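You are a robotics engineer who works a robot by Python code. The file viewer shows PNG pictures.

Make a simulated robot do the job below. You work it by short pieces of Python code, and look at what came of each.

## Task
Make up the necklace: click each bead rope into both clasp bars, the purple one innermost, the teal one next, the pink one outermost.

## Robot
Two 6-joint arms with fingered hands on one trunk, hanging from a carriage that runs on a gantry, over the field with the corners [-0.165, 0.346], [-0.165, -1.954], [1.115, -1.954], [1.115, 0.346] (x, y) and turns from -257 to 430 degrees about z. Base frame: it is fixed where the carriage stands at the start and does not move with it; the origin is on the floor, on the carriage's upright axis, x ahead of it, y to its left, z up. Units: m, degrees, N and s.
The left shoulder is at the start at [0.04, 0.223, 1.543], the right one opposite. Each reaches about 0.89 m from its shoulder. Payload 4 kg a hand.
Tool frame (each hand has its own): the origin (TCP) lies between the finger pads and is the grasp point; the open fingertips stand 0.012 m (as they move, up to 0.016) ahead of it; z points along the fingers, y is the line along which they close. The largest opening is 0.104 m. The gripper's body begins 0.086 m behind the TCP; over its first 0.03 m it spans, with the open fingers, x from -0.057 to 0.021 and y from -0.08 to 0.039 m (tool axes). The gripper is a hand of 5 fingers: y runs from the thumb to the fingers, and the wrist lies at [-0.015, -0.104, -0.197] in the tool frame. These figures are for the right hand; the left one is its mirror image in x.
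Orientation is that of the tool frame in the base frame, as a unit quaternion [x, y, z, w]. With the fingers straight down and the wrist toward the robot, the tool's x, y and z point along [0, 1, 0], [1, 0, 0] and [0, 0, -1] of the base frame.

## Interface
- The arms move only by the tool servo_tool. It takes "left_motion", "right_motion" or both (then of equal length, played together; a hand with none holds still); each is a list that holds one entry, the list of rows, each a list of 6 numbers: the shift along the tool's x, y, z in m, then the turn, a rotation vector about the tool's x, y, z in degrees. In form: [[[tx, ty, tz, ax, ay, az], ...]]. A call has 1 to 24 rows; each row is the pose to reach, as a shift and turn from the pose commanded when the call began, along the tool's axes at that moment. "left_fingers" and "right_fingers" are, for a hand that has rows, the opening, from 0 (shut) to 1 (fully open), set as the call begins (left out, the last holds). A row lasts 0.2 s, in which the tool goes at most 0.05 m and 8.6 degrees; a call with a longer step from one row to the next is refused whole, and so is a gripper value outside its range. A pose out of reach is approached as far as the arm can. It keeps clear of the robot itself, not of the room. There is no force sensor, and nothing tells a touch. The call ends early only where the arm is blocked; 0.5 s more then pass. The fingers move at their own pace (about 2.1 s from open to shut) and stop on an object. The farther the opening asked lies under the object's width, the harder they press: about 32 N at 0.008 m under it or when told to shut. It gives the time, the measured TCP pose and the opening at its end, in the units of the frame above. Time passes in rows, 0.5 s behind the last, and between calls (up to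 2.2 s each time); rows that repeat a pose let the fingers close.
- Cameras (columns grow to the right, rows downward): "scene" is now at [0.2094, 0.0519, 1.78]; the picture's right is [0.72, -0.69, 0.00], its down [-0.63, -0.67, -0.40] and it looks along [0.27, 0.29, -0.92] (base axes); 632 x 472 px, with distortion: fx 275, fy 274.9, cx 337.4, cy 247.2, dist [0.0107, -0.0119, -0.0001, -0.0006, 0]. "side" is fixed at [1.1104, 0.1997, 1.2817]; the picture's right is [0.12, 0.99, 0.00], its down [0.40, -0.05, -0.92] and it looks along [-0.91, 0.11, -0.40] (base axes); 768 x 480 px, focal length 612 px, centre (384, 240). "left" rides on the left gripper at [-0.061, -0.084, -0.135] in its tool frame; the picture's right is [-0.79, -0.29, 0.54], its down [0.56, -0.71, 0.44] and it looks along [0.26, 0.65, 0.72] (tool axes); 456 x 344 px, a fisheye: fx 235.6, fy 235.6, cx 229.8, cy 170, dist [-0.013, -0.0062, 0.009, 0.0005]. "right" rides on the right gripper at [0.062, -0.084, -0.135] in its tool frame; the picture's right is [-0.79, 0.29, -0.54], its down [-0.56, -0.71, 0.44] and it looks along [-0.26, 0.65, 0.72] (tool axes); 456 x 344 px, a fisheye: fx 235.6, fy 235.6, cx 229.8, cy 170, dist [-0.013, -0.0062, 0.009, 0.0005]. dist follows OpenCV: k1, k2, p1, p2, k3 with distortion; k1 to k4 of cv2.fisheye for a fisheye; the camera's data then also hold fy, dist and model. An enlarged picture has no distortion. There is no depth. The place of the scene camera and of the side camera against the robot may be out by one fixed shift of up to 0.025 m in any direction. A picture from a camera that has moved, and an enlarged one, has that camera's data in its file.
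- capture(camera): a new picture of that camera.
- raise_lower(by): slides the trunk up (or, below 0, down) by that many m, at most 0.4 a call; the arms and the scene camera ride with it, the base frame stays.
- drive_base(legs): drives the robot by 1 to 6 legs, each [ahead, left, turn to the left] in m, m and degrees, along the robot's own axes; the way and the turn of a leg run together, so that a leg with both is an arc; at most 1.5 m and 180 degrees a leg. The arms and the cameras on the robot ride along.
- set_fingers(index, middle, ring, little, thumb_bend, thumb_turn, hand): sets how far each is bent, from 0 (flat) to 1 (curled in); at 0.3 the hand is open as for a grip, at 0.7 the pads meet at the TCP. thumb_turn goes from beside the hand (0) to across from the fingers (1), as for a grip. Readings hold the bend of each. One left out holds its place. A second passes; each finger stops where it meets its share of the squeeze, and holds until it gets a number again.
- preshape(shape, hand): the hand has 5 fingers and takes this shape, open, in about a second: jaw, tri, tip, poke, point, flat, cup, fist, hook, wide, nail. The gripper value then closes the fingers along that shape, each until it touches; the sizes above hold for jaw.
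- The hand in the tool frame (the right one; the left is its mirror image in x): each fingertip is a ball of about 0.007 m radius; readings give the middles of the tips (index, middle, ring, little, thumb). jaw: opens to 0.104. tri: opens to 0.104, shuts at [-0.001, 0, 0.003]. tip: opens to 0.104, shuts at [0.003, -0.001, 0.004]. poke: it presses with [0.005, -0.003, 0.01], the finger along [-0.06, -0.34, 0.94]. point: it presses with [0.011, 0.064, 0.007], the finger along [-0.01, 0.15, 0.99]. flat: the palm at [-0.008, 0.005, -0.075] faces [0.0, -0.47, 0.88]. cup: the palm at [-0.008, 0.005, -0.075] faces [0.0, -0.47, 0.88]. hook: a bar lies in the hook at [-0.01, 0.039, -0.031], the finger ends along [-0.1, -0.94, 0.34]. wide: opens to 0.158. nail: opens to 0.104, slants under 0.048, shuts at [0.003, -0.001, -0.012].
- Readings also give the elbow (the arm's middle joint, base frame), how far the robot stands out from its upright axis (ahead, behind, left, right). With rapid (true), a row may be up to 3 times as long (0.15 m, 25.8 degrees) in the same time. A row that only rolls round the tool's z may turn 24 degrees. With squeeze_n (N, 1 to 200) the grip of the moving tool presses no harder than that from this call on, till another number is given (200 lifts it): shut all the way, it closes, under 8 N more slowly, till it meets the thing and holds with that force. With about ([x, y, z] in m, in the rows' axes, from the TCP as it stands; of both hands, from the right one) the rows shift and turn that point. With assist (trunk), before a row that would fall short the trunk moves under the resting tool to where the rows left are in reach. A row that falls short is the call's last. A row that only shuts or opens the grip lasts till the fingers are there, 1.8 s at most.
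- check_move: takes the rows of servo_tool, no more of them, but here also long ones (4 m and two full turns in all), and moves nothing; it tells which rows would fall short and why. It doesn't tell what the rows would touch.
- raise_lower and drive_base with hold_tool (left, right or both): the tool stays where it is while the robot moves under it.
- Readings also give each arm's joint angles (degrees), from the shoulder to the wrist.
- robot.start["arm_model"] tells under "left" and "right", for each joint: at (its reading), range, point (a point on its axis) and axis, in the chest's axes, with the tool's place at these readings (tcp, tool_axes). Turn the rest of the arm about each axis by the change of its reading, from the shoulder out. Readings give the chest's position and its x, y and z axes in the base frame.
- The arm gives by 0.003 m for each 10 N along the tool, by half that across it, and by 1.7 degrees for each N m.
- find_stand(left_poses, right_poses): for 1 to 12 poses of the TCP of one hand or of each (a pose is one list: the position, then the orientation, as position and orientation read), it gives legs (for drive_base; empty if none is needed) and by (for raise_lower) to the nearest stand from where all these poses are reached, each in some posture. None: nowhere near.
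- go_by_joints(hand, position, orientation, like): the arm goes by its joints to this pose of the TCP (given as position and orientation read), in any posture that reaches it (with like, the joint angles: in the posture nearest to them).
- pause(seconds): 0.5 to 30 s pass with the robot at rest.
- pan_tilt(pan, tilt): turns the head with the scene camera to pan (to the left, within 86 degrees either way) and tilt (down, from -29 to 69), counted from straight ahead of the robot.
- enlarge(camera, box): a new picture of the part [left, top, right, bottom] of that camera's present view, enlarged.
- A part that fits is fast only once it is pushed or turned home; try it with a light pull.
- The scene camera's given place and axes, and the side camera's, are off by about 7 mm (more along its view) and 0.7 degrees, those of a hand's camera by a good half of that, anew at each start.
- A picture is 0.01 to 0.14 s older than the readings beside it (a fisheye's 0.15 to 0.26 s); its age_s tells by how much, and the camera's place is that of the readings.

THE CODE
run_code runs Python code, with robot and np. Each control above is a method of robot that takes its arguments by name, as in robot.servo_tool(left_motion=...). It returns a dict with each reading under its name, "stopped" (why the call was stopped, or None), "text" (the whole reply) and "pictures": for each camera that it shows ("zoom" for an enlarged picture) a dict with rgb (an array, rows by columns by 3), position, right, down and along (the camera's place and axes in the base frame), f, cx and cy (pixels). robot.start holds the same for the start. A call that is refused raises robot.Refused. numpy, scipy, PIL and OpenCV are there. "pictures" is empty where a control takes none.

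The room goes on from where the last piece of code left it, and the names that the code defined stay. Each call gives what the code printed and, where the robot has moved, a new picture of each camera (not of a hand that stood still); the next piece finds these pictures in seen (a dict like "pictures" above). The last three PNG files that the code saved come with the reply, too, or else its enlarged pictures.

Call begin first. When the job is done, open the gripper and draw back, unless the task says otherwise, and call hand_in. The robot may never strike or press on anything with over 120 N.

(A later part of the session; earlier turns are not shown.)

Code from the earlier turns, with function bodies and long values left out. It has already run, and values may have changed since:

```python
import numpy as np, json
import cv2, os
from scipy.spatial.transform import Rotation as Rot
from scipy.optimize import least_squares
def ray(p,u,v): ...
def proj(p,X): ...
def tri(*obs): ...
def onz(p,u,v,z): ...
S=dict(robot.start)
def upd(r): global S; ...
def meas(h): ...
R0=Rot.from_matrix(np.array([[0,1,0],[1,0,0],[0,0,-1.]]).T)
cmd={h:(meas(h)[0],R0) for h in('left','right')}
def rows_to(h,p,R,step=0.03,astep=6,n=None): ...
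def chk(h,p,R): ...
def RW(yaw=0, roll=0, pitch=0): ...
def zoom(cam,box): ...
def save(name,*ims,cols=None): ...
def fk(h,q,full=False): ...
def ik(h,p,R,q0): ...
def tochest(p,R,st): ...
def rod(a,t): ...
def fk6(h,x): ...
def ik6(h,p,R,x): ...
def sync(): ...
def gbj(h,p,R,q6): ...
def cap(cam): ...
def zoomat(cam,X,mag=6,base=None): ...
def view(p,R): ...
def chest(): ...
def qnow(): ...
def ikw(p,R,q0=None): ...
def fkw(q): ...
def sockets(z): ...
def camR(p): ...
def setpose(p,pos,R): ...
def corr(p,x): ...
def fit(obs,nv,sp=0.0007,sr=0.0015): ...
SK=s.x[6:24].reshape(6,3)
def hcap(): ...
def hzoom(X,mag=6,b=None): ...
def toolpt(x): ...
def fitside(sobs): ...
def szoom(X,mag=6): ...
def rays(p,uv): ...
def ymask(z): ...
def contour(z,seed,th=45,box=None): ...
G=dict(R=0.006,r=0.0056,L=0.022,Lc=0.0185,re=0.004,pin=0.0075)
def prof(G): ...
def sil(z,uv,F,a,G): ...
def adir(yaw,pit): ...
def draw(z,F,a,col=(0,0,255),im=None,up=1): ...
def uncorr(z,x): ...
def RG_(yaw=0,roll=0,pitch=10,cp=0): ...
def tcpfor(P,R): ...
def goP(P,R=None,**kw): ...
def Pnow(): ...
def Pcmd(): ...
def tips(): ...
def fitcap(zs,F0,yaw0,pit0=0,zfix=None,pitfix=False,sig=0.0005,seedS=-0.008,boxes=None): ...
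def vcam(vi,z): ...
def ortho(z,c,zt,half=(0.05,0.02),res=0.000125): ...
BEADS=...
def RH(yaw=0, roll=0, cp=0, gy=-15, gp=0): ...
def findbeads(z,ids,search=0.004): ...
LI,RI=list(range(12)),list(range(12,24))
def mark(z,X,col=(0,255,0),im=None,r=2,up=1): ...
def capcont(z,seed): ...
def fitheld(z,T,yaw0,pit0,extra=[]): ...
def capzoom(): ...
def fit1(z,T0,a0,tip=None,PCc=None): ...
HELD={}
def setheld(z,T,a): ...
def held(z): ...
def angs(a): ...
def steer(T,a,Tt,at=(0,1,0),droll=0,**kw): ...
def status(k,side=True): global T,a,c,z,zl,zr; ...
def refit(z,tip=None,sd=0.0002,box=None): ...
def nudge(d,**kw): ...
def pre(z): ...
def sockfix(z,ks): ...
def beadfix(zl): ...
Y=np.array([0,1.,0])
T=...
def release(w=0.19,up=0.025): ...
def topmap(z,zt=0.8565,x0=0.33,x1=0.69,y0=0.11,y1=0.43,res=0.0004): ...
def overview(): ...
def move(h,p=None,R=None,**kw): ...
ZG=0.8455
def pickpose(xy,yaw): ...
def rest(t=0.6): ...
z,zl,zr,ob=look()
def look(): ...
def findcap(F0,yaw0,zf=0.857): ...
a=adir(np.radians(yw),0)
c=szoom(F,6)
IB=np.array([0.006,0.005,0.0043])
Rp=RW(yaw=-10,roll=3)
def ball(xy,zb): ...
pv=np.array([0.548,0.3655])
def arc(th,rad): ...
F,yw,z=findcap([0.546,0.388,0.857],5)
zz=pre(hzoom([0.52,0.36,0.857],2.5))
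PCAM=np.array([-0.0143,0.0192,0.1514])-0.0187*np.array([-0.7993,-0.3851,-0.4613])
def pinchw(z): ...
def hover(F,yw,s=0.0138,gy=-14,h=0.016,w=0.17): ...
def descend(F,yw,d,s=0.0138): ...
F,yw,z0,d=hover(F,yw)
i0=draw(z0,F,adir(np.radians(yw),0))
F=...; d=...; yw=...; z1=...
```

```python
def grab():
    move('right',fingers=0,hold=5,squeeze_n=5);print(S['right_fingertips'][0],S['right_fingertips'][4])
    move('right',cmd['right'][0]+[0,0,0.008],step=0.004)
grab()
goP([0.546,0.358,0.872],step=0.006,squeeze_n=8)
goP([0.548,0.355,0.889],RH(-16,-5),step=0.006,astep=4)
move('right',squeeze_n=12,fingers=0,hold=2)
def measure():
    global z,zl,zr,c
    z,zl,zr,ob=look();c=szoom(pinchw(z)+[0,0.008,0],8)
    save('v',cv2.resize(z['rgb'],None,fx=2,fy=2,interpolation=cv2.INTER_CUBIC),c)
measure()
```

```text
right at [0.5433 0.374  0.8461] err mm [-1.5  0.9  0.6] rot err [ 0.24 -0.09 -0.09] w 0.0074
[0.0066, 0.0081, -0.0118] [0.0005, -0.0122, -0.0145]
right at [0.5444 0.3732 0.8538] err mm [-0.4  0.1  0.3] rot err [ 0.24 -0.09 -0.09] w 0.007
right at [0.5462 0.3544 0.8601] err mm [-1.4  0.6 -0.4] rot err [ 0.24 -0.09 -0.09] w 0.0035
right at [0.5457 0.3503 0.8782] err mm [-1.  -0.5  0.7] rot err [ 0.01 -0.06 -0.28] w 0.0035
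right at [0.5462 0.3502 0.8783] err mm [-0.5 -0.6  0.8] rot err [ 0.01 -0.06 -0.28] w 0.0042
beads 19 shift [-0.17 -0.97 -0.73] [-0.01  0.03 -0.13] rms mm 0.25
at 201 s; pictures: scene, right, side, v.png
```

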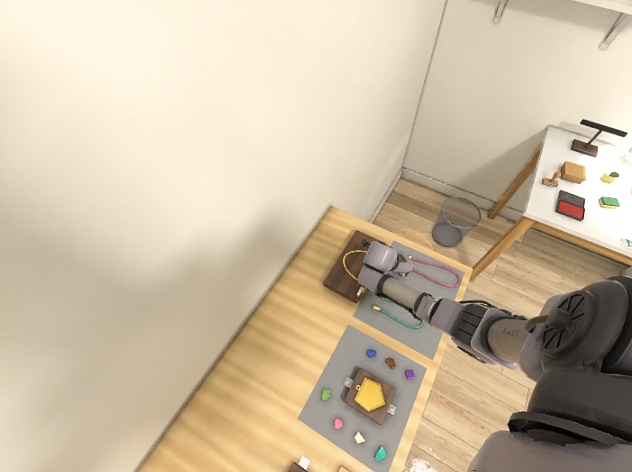

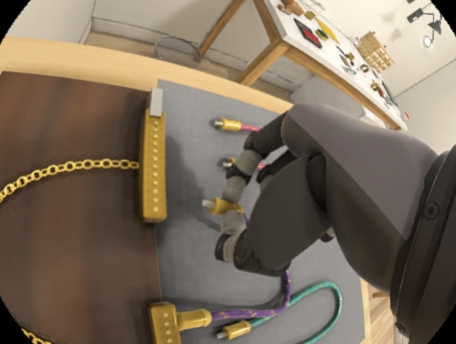

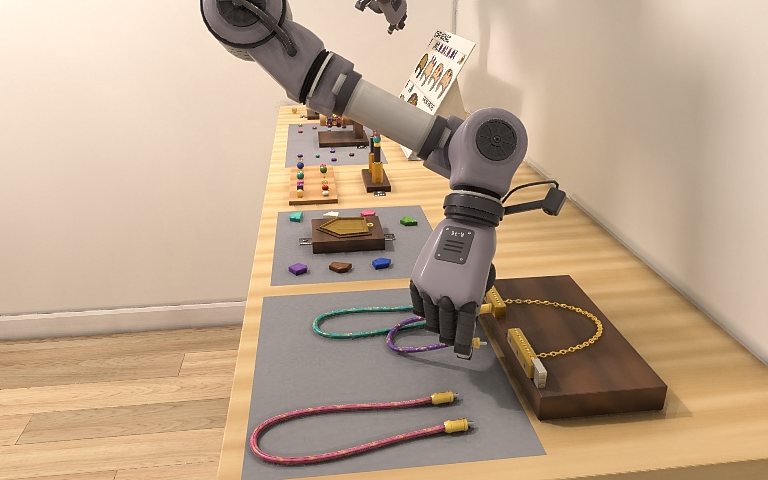

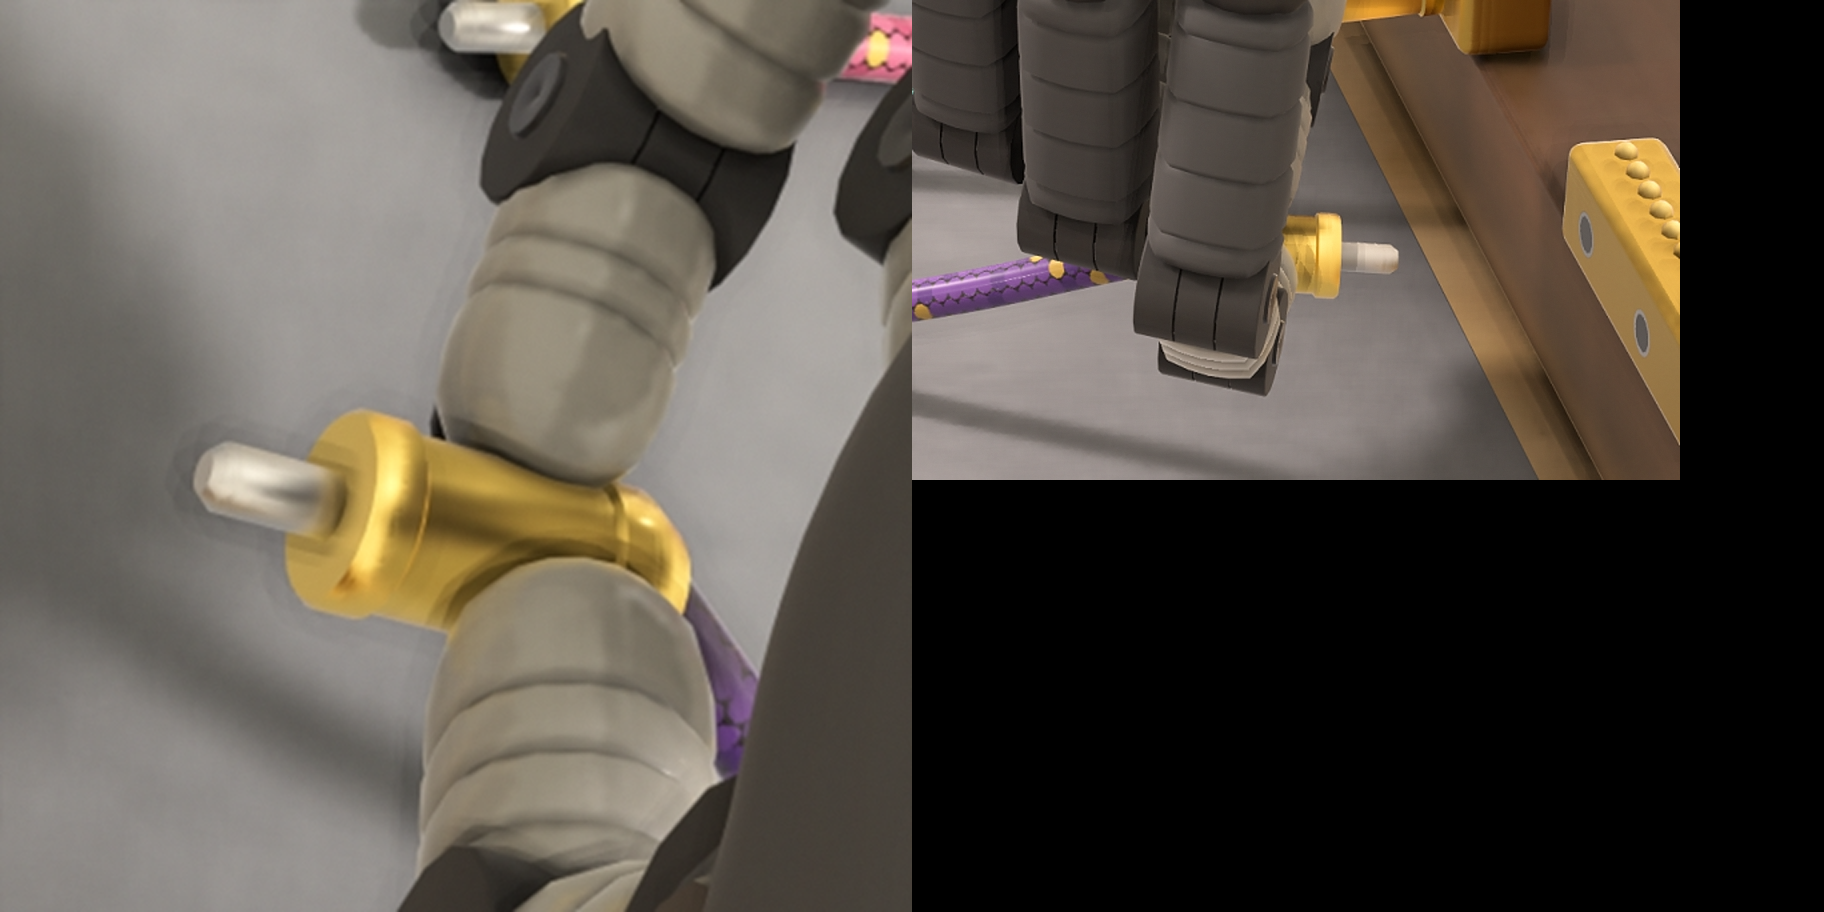

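```python
def beadfix(zl):
    ob0=[(z,i,uv) for z,ids in zl for i,uv in findbeads(z,ids) if 8<uv[0]<448 and 8<uv[1]<448]
    def ap(z,x): return setpose(z,z['position']+x[:3],Rot.from_rotvec(x[3:])*camR(z))
    def solve(ob,loss):
        zz={id(z):z for z,_,_ in ob};gr=[(z,np.array([i for q,i,_ in ob if q is z]),np.array([uv for q,_,uv in ob if q is z])) for z in zz.values()]
        def f(x):
            r=[((proj(ap(z,x),BEADS[ii])-uv)/z['f']*np.linalg.norm(BEADS[ii]-z['position'],axis=1)[:,None]/0.00025).ravel() for z,ii,uv in gr]
            return np.concatenate(r+[x[:3]/0.0010,x[3:]/0.002])
        return least_squares(f,np.zeros(6),x_scale=1e-3,loss=loss)
    best=None
    for sl in(0,1,-1):
      for sr in(0,1,-1):
        ob=[(z,i+(sl if i<12 else sr),uv) for z,i,uv in ob0 if (i+(sl if i<12 else sr))//12==i//12]
        s=solve(ob,'soft_l1');cost=s.cost+1.0*(len(ob0)-len(ob))
        if best is None or cost<best[0]: best=(cost,s,ob)
    _,s,ob=best
    e=np.linalg.norm(s.fun[:-6].reshape(-1,2),axis=1)*.25
    ob=[o for o,k in zip(ob,e) if k<0.3];s=solve(ob,'linear')
    print('beads L%d R%d'%(sum(i<12 for _,i,_ in ob),sum(i>=12 for _,i,_ in ob)),'shift',(s.x[:3]*1e3).round(2),np.degrees(s.x[3:]).round(2),'rms mm',(np.sqrt(np.mean(s.fun[:-6]**2))*.25).round(2))
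    return (lambda z: ap(z,s.x)),ob
def _look():
    b=hcap();near=0 if b['position'][0]<0.46 else 1
    zl=pre(hzoom(BEADS[LI].mean(0),3,b));zr=pre(hzoom(BEADS[RI].mean(0),3 if near else 4,b))
    z=pre(capzoom())
    fx,ob=beadfix([(zl,LI),(zr,RI)])
    return fx(z),fx(zl),fx(zr),ob
z,zl,zr,ob=_look()
def calib(h2,sd,yaw0):
    global T,a
    T,e=tri((z,h2[0]/2-.25,h2[1]/2-.25),(c,*sd));print('tip',T,e*1e3)
    T,a=fitheld(z,T,yaw0,0);setheld(z,T,a);print('in cam',HELD['T'],HELD['a'],'axis to pinch mm',(np.cross(pinchw(z)-T,a)*1e3).round(1),'s',((pinchw(z)-T)@a*1e3+8).round(1))
    save('w',draw(z,T-G['pin']*a,a,up=1.5),draw(c,T-G['pin']*a,a))
calib((205,476),(485,259),-10)
steer(T,a,SK[3]+[0,-0.006,0],step=0.006,astep=3)
status(3)
```

```text
beads L6 R12 shift [-0.29 -0.94 -0.92] [-0.02  0.02 -0.06] rms mm 0.08
tip [0.5505 0.3765 0.8872] [0.2736 0.2736]
yaw,pitch [-13.6  -2. ] dT [ 0.05 -0.02  0.04] inl 0.58
in cam [-0.018   0.0211  0.1511] [-0.8614 -0.2958 -0.4129] axis to pinch mm [-0.4  0.1  1. ] s -13.3
right at [0.5506 0.3725 0.8772] err mm [-2.   0.8 -0.6] rot err [ 0.29 -0.28 -0.01] w 0.0041
beads L8 R12 shift [ 0.88 -0.43  0.12] [-0.01  0.04  0.06] rms mm 0.08
tip-socket mm [-0.4 -4.8 -0.4] angles [0.2 0.3] w 0.0041
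at 204 s; pictures: scene, right, side, w.png, v.png
```

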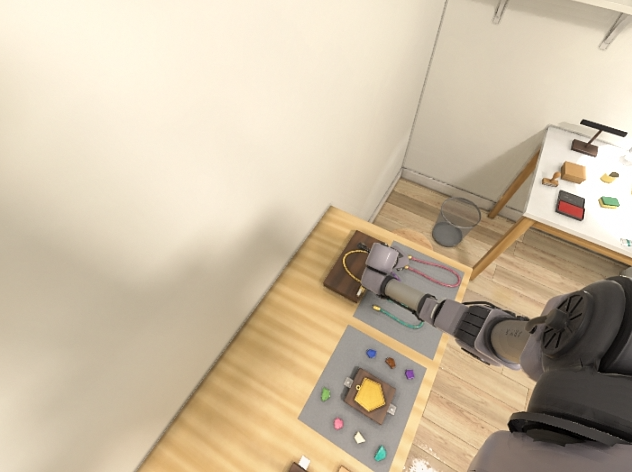

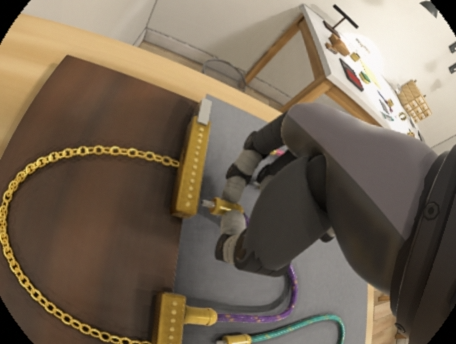

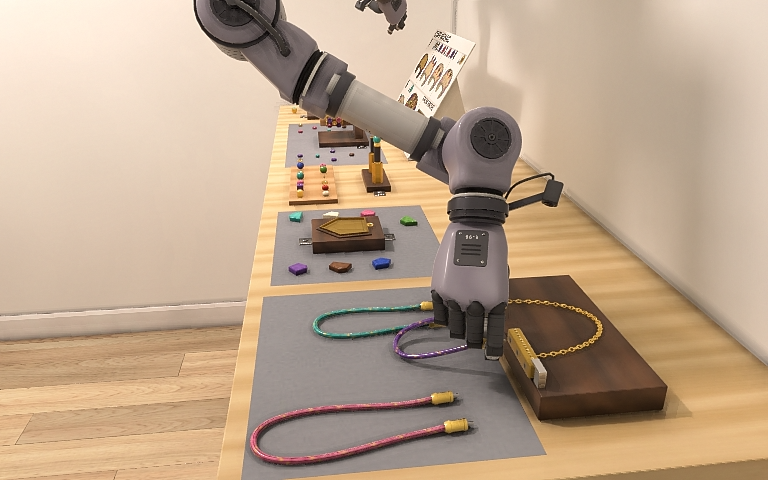

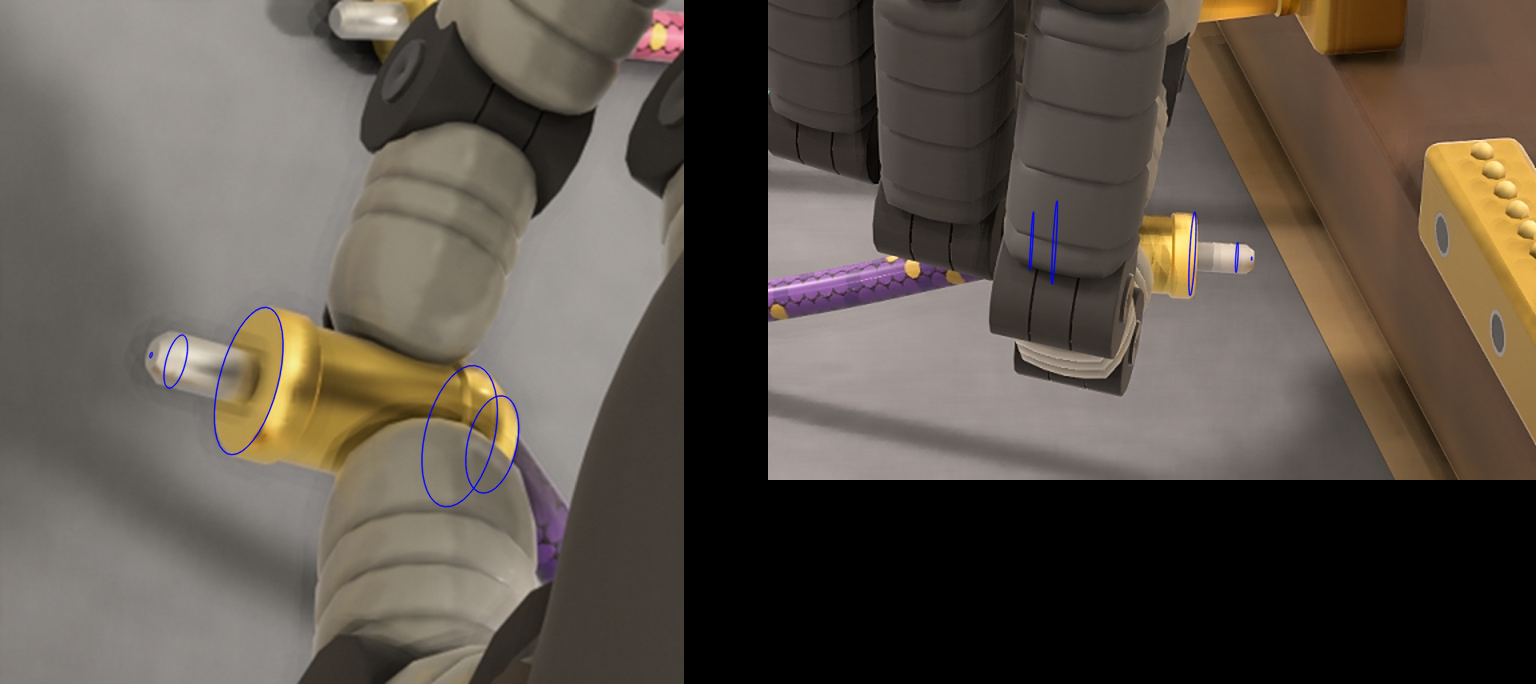

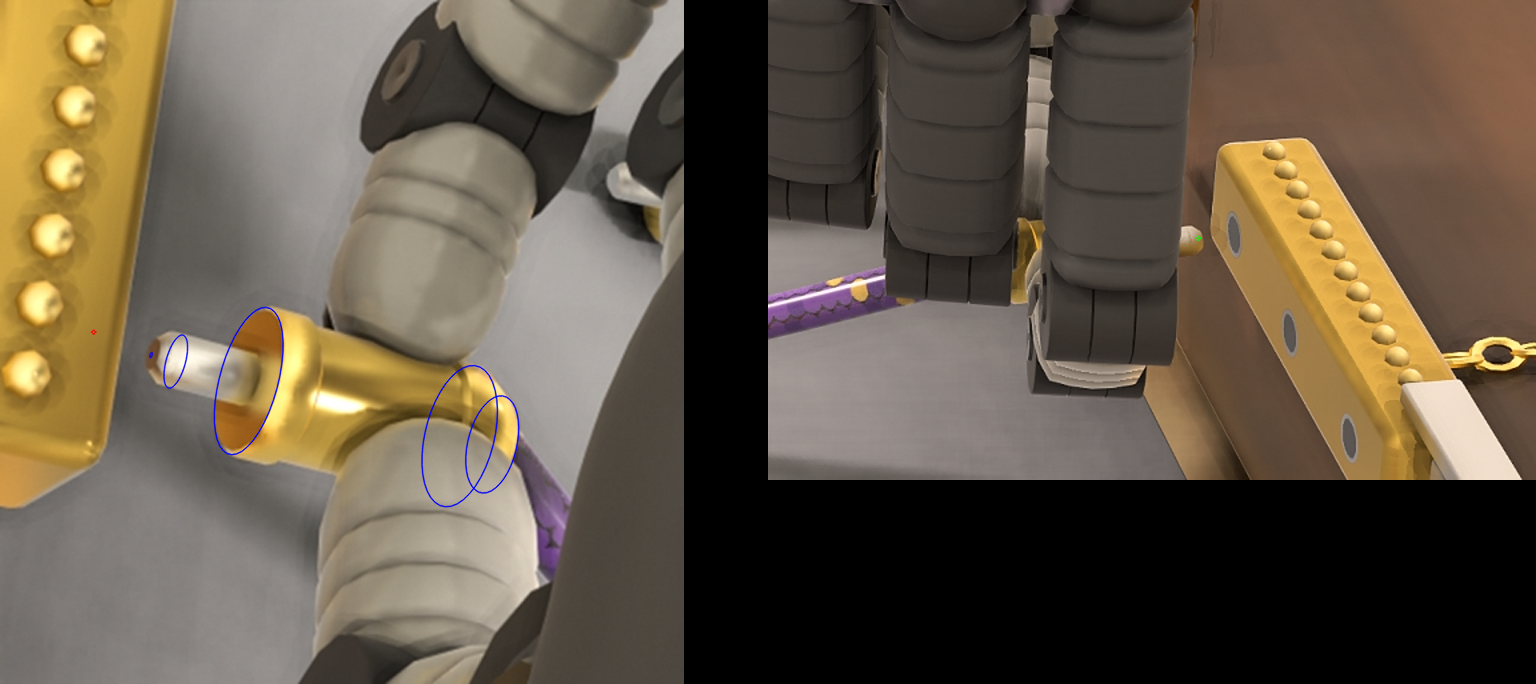

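```python
def aim(k,y,dz=0.0002,tol=0.0005,n=3):
    global z,zl,zr,T,a
    for i in range(n):
        d=SK[k]+[0,y,dz]-T
        move('right',cmd['right'][0]+d,step=0.0015,quiet=True)
        z,zl,zr,ob=look();T,a=held(z);e=T-SK[k]-[0,y,dz];print('  tip-socket',((T-SK[k])*1e3).round(1),angs(a))
        if abs(e[0])<tol and abs(e[2])<tol: return True
    return False
ok=aim(3,-0.0015)
i0=mark(z,SK[3],(255,0,0),draw(z,T-G['pin']*a,a));c0=mark(szoom(SK[3]+[0,-0.012,0],8),T)
if ok:
    nudge([0,4.5,0]);z,zl,zr,ob=look();T,a=held(z);print((T-SK[3])*1e3)
i1=mark(z,SK[3],(255,0,0),draw(z,T-G['pin']*a,a))
save('v',i0,i1,c0[:,200:656])
```

```text
beads L8 R12 shift [-0.33 -0.61  0.51] [-0.02  0.09 -0.03] rms mm 0.09
  tip-socket [ 0.3 -1.8  0.3] [0.2 0.2]
right at [0.5525 0.3805 0.8778] err mm [-0.5  1.  -0.5] rot err [ 0.13 -0.26  0.09] w 0.0042
beads L7 R12 shift [ 0.46 -1.1  -0.1 ] [-0.03  0.04 -0.03] rms mm 0.08
[ 0.7265  1.8189 -0.0326]
at 207 s; pictures: scene, right, side, v.png
```

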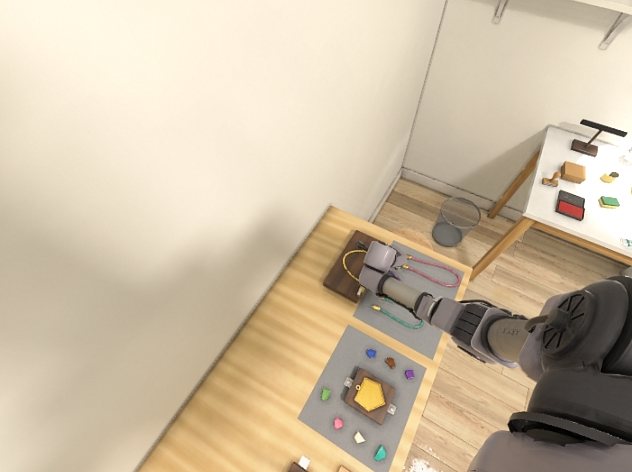

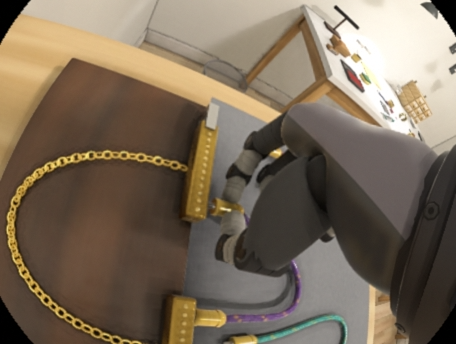

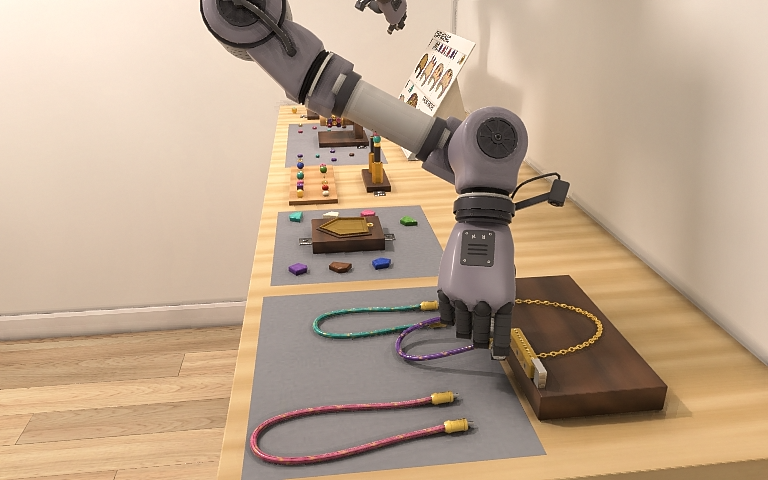

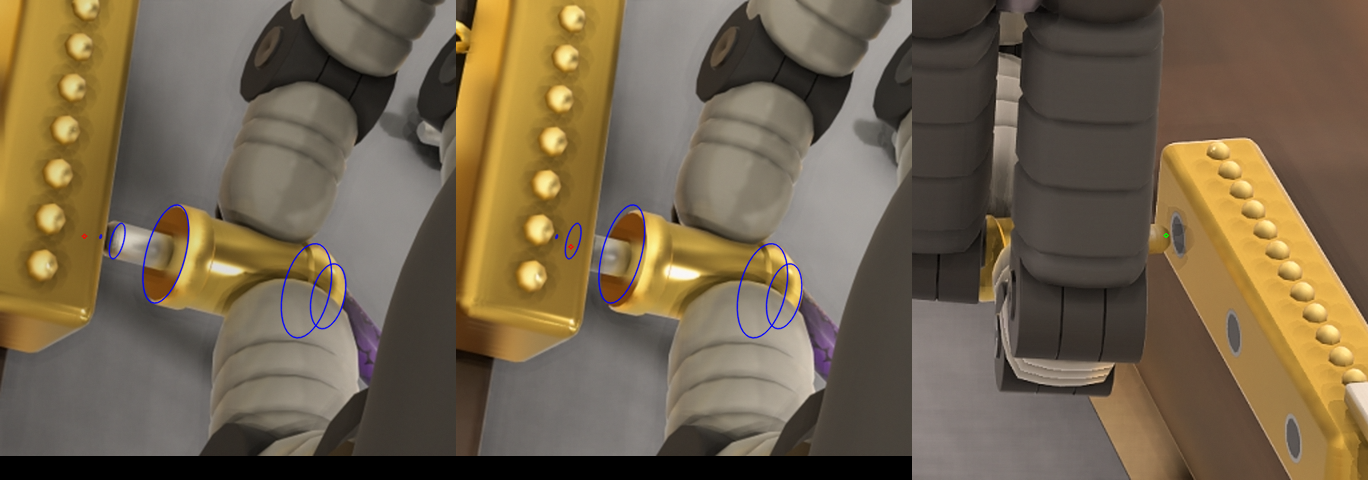

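```python
def push(k,steps):
    global z,zl,zr,T,a
    ims=[]
    for d in steps:
        nudge(d);z,zl,zr,ob=look();T,a=held(z);print('  model tip',((T-SK[k])*1e3).round(1),'lag',round((meas('right')[0]-cmd['right'][0])[1]*1e3,1))
        ims.append(draw(z,SK[k],Y,(255,0,0)))
    save('v',*ims,cols=min(len(ims),4))
push(3,[[-0.6,3,0],[0,3,0],[0,3,0]])
```

```text
right at [0.5521 0.3799 0.8786] err mm [-0.3 -2.6  0.3] rot err [ 0.13 -0.25 -0.01] w 0.0042
beads L7 R12 shift [ 1.16 -0.25 -1.08] [ 0.    0.04 -0.04] rms mm 0.1
  model tip [ 0.1  3.1 -0. ] lag -2.6
right at [0.5523 0.3814 0.8785] err mm [-0.1 -4.1  0.2] rot err [ 0.06 -0.16 -0.07] w 0.0041
beads L6 R12 shift [-0.11 -0.39 -0.15] [-0.01  0.06 -0.06] rms mm 0.1
  model tip [0.2 4.8 0.1] lag -4.0
right at [0.5525 0.3856 0.8782] err mm [ 0.1 -2.9 -0.1] rot err [ 0.13 -0.25 -0.01] w 0.0041
beads L7 R12 shift [ 1.08  0.04 -0.2 ] [ 0.    0.02 -0.04] rms mm 0.1
  model tip [ 0.4  8.4 -0.1] lag -2.9
at 212 s; pictures: scene, right, side, v.png
```

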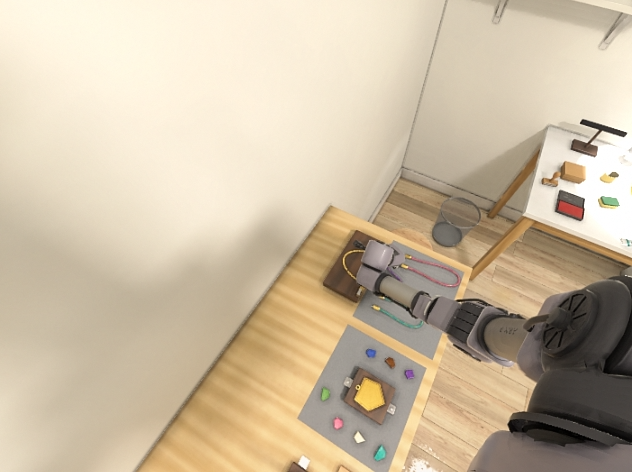

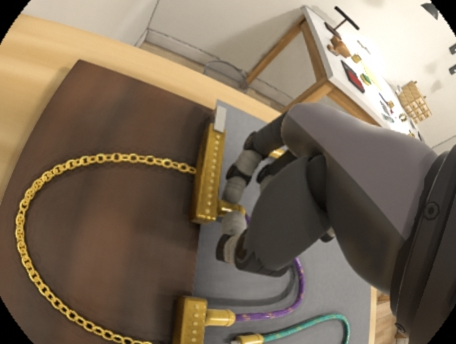

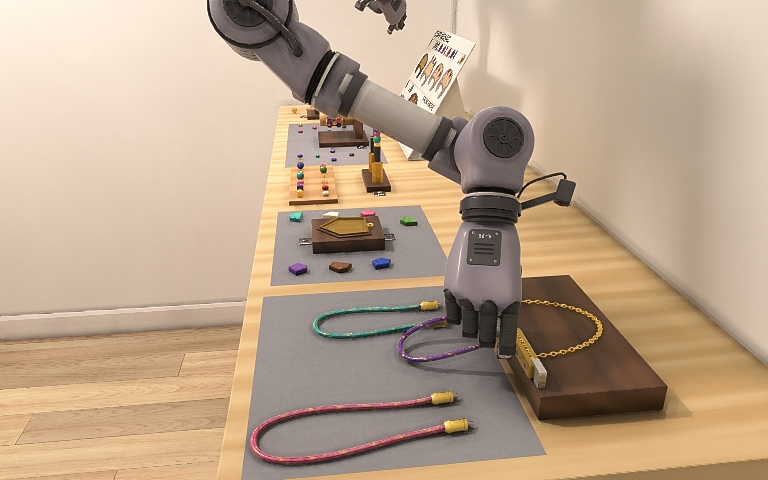

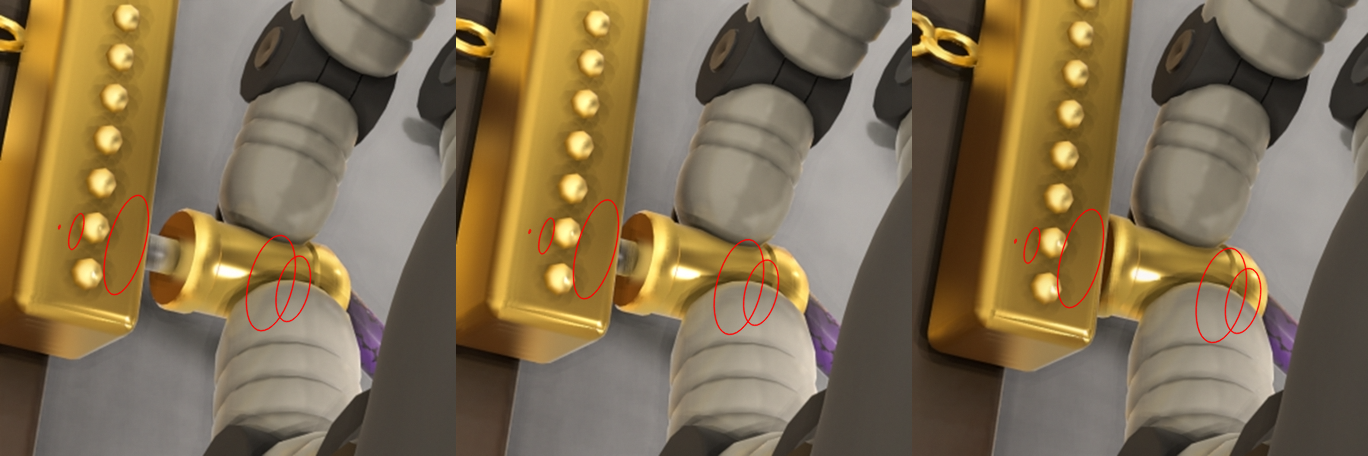

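```python
push(3,[[0,2.5,0],[0,2,0],[0,-7,0],[0,-4,0]])
```

```text
right at [0.551  0.3882 0.8778] err mm [-1.4 -2.8 -0.5] rot err [-0.   -0.07  0.  ] w 0.0041
beads L6 R12 shift [-0.3   0.24 -0.76] [ 0.02  0.05 -0.07] rms mm 0.09
  model tip [0.1 9.5 0.1] lag -2.8
right at [0.5507 0.3886 0.8774] err mm [-1.7 -4.4 -0.9] rot err [ 0.04 -0.32 -0.07] w 0.004
beads L6 R12 shift [-0.31  0.33 -0.72] [ 0.02  0.07 -0.04] rms mm 0.09
  model tip [-0.  10.  -0.3] lag -4.4
right at [0.5507 0.3878 0.878 ] err mm [-1.7  1.8 -0.3] rot err [0.34 0.04 0.08] w 0.004
beads L6 R12 shift [ 0.65 -0.36 -0.42] [-0.    0.04 -0.02] rms mm 0.1
  model tip [-0.   9.1  0.5] lag 1.8
right at [0.5514 0.385  0.8776] err mm [-1.   3.  -0.7] rot err [ 0.55 -0.24  0.23] w 0.0043
beads L6 R12 shift [ 1.68 -0.04 -0.38] [ 0.   -0.01 -0.03] rms mm 0.1
  model tip [-0.1  8.   0.8] lag 2.9
at 218 s; pictures: scene, side, v.png
```

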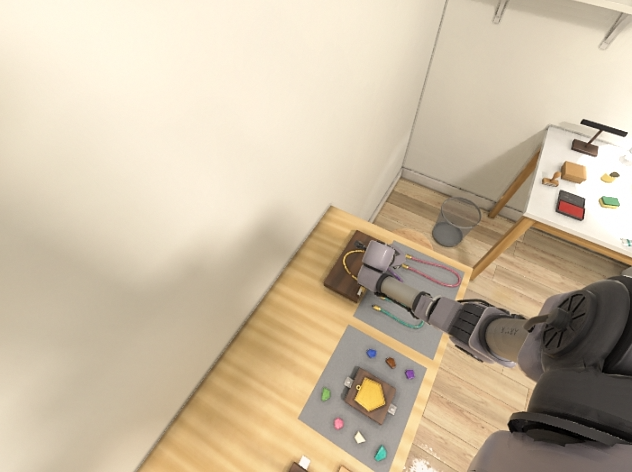

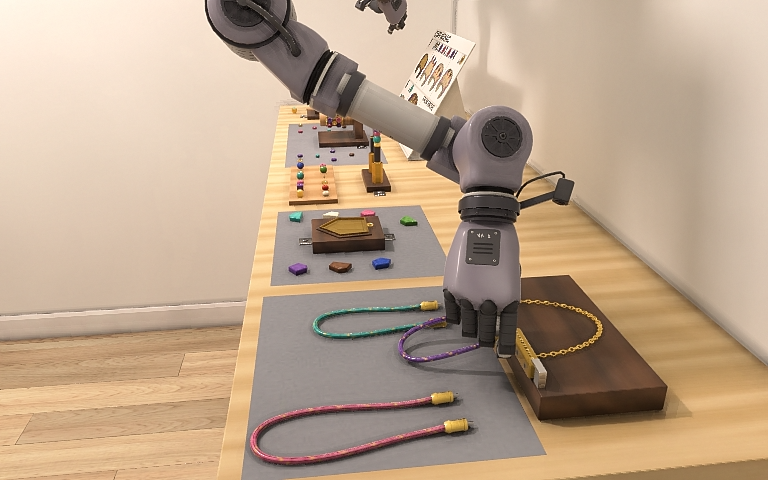

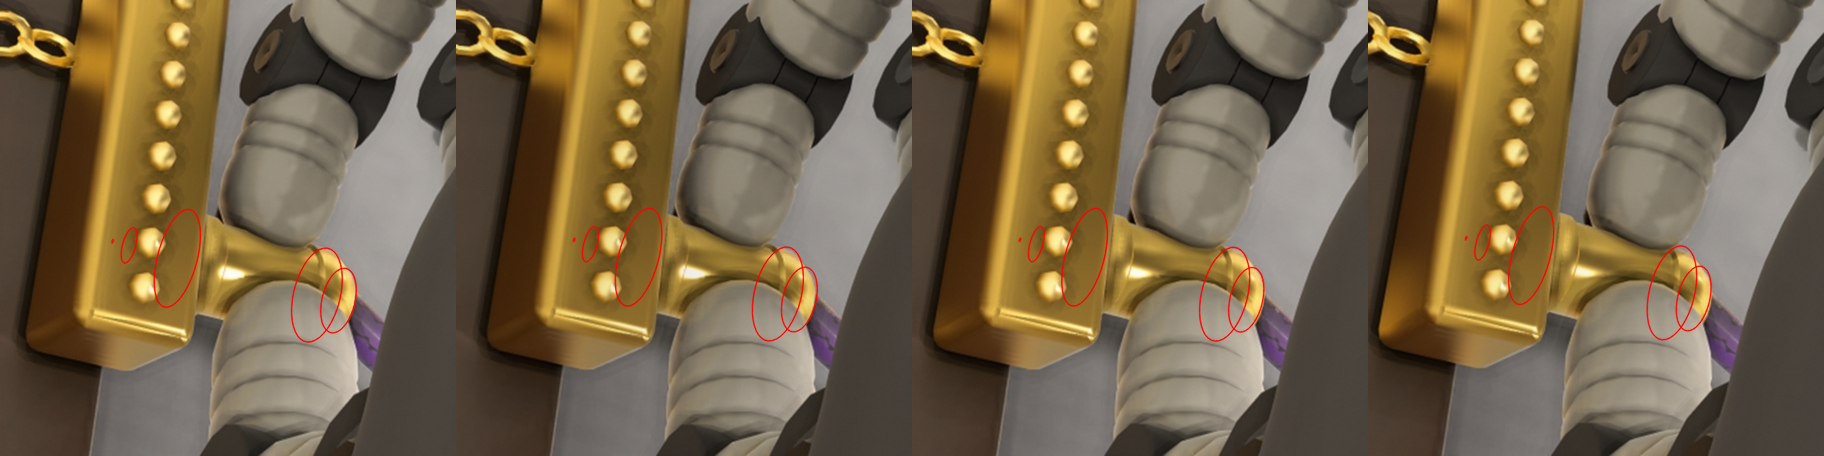

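```python
nudge([0,3,0]);release()
move('right',[0.55,0.32,0.95],RW(yaw=0),step=0.02)
OV=([0.58,0.24,0.99],RW(yaw=15,roll=-5))
def overview():
    move('right',*OV,step=0.02,hold=1,quiet=True);rest(1.0)
    b=pre(hcap());zz=pre(hzoom([0.515,0.30,0.857],1.7))
    m=topmap(zz);return m,b
m,b=overview();save('v',m)
c=szoom(SK[3]+[-0.03,-0.012,0],5);save('w',c)
```

```text
right at [0.5513 0.385  0.8772] err mm [-1.1  0.  -1.1] rot err [ 0.39 -0.21  0.14] w 0.0046
right at [0.5526 0.385  0.8796] err mm [0.2 0.  1.3] rot err [ 0.39 -0.22  0.08] w 0.0204
right at [0.5538 0.3782 0.903 ] err mm [-0.9 -0.8 -0.2] rot err [ 0.45 -0.31  0.07] w 0.0204
right at [0.5492 0.3216 0.9518] err mm [-0.8  1.6  1.8] rot err [0.24 0.08 0.  ] w 0.0204
at 226 s; pictures: scene, right, side, v.png, w.png
```

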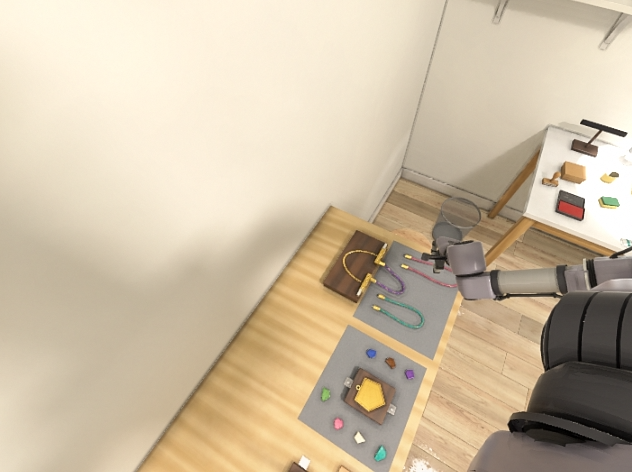

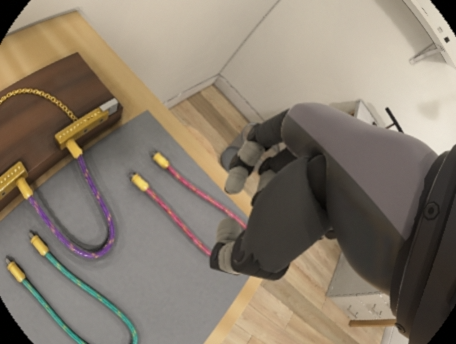

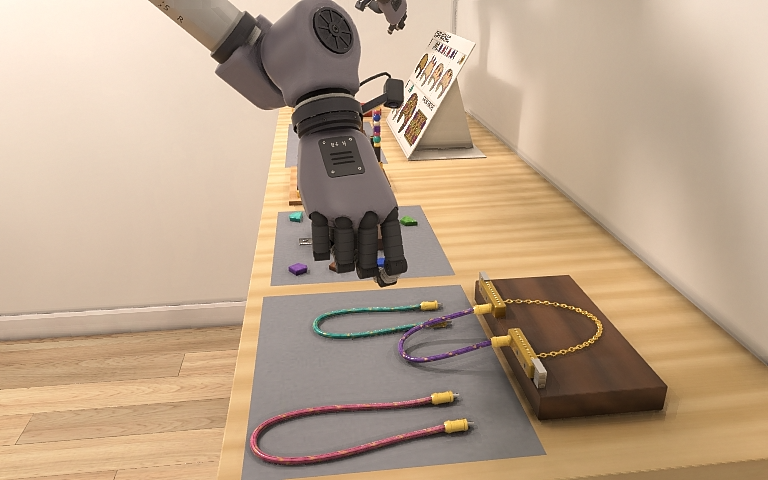

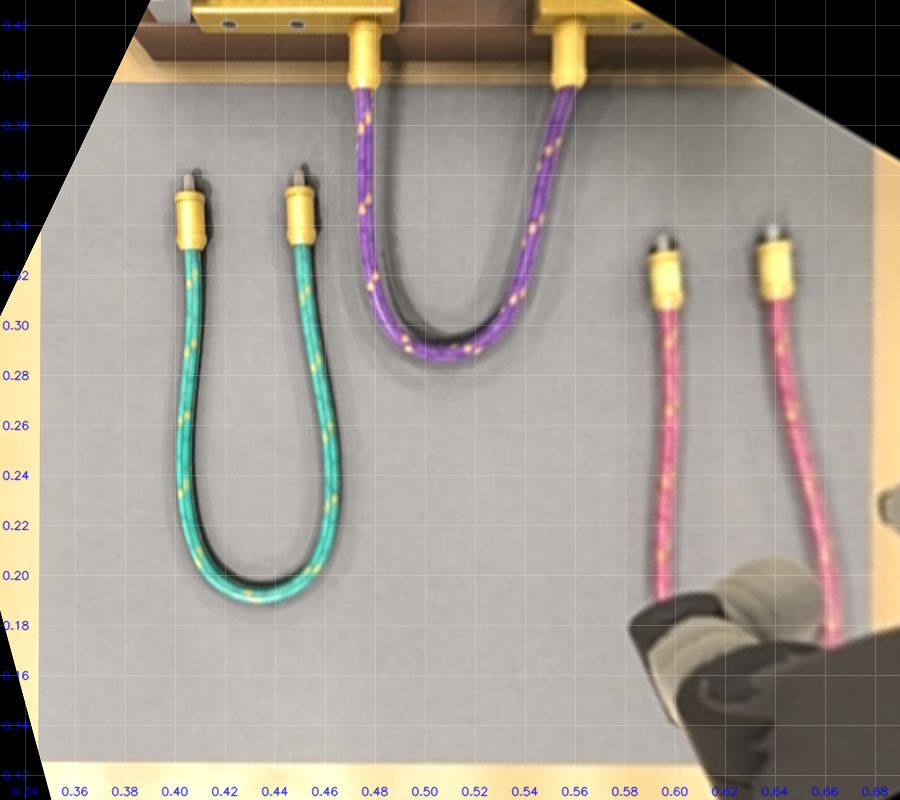

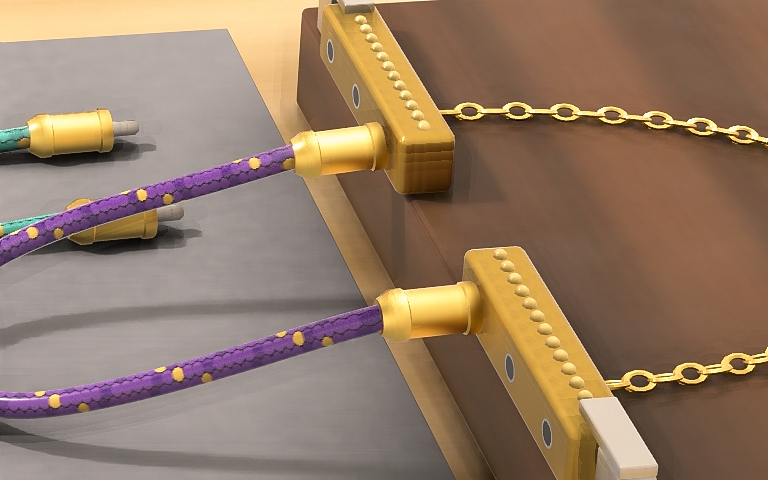

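```python
p,R=pickpose([0.462,0.232],-14)
move('right',p+[0,0,0.07],R,fingers=0.17,step=0.02)
move('right',p+[0,0,0.016],R,step=0.01);rest()
z=pre(capzoom());pw=pinchw(z);zz=pre(hzoom(pw+[0,0.02,-0.016],3))
print(pw)
save('v',mark(z,[[pw[0],pw[1],0.855]]),topmap(zz,zt=0.855,x0=0.40,x1=0.52,y0=0.19,y1=0.32,res=0.0003))
```

```text
right at [0.4635 0.2289 0.9152] err mm [ 0.5  1.3 -0.3] rot err [ 0.16 -0.02  0.03] w 0.0167
right at [0.4611 0.2304 0.86  ] err mm [-1.9  2.8 -1.5] rot err [0.09 0.07 0.03] w 0.0167
[0.4592 0.2362 0.8717]
at 230 s; pictures: scene, right, side, v.png
```

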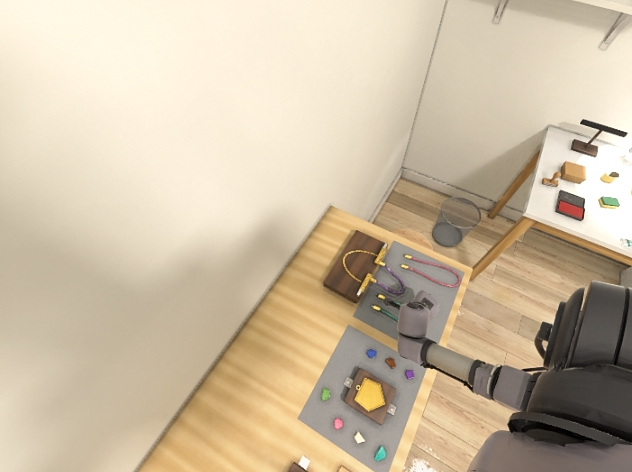

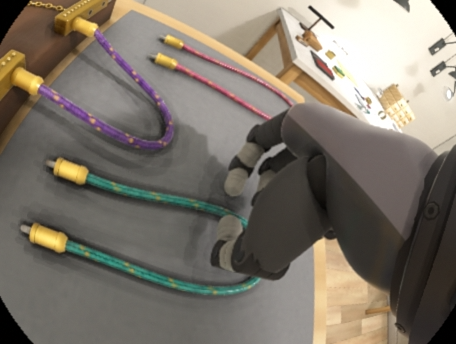

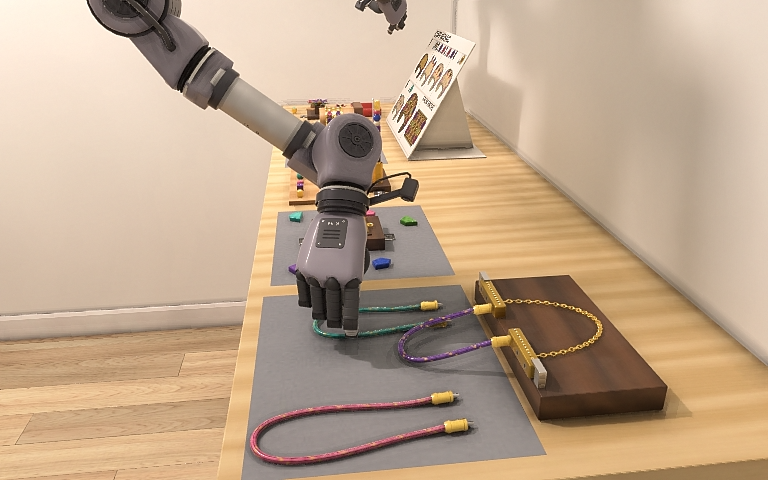

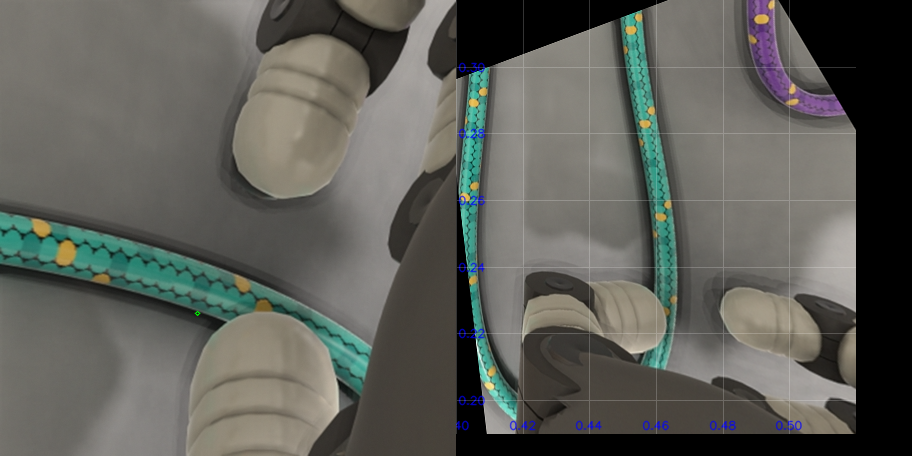

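```python
p=p+[0.0035,0,0]
move('right',p+[0,0,0.016],quiet=True);move('right',p,step=0.005)
move('right',fingers=0,hold=4,squeeze_n=4)
move('right',p+[0,0,0.004],step=0.004,quiet=True)
move('right',p+[-0.002,-0.07,0.004],step=0.008);rest()
nudge([0,0,-3])
move('right',fingers=0.17,hold=3)
move('right',cmd['right'][0]+[0,0,0.04],step=0.008);rest()
zz=pre(hzoom([0.44,0.26,0.857],2));save('v',topmap(zz,x0=0.36,x1=0.56,y0=0.14,y1=0.36))
```

```text
right at [0.4655 0.2297 0.8463] err mm [-1.   2.1  0.8] rot err [0.09 0.07 0.03] w 0.0167
right at [0.4659 0.2297 0.8467] err mm [-0.6  2.1  1.2] rot err [0.09 0.07 0.03] w 0.0
right at [0.4621 0.159  0.8498] err mm [-2.4  1.4  0.3] rot err [ 0.16 -0.02  0.03] w 0.0
right at [0.4626 0.1587 0.8461] err mm [-1.9  1.1 -0.4] rot err [0.09 0.07 0.03] w 0.0
right at [0.4626 0.1586 0.8461] err mm [-1.9  1.  -0.4] rot err [0.09 0.07 0.03] w 0.0169
right at [0.464  0.1582 0.8866] err mm [-0.5  0.6  0.1] rot err [ 0.16 -0.02  0.03] w 0.0169
at 242 s; pictures: scene, right, side, v.png
```

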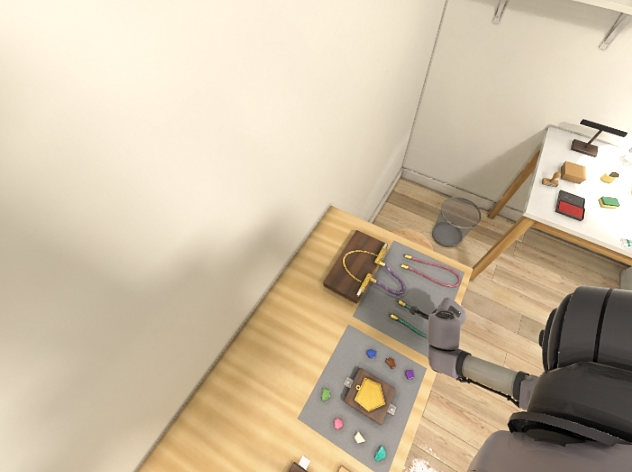

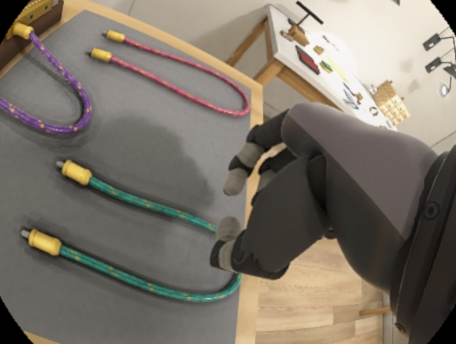

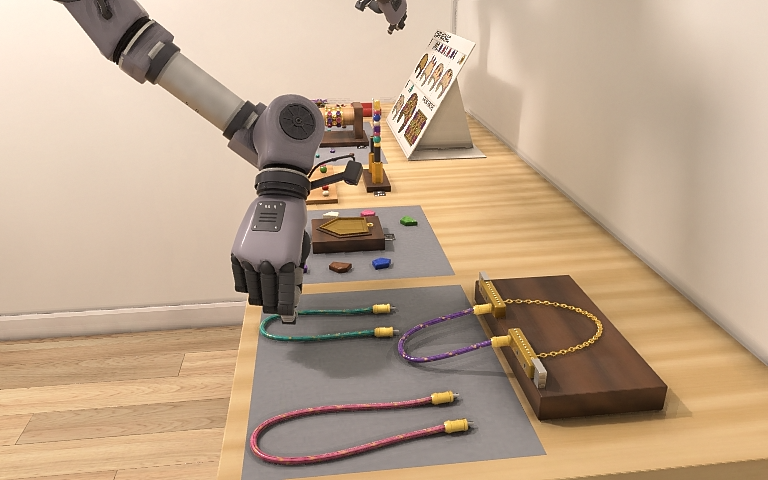

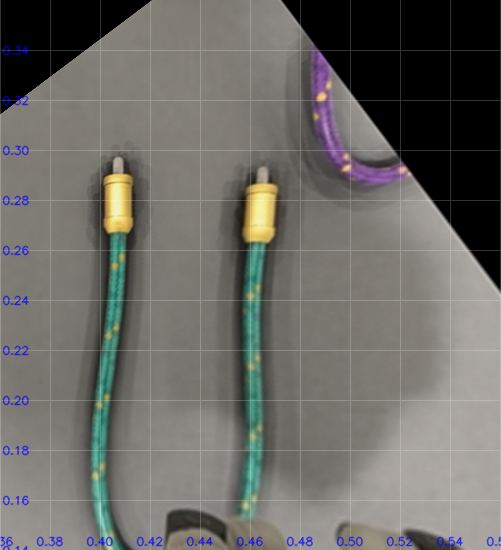

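```python
def topick(F,yw,**kw):
    global z
    F,yw,z0,d=hover(np.array(F,float),yw,**kw)
    i0=draw(z0,F,adir(np.radians(yw),0))
    if np.abs(d[:2]).max()<0.007:
        F,yw,z1,d=descend(F,yw,d,s=kw.get('s',0.0138))
        save('v',i0,mark(z1,pinchw(z1),im=draw(z1,F,adir(np.radians(yw),0))))
    else: save('v',i0);print('not descended')
    return F,yw,d
F,yw,d=topick([0.4648,0.286,0.857],-2)
```

```text
cap [0.4644 0.2838 0.857 ] -3.5 inl 0.73
xy correction [  1.5  -4.1 -17. ] hand yaw vs cap -12.5
right at [0.4653 0.2652 0.8455] err mm [-1.4  1.5  0. ] rot err [ 0.25  0.05 -0.26] w 0.0169
at the mat: cap yaw -4.0 off [-0.3 -1.4 -1.1] 0.57
at 248 s; pictures: scene, right, side, v.png
```

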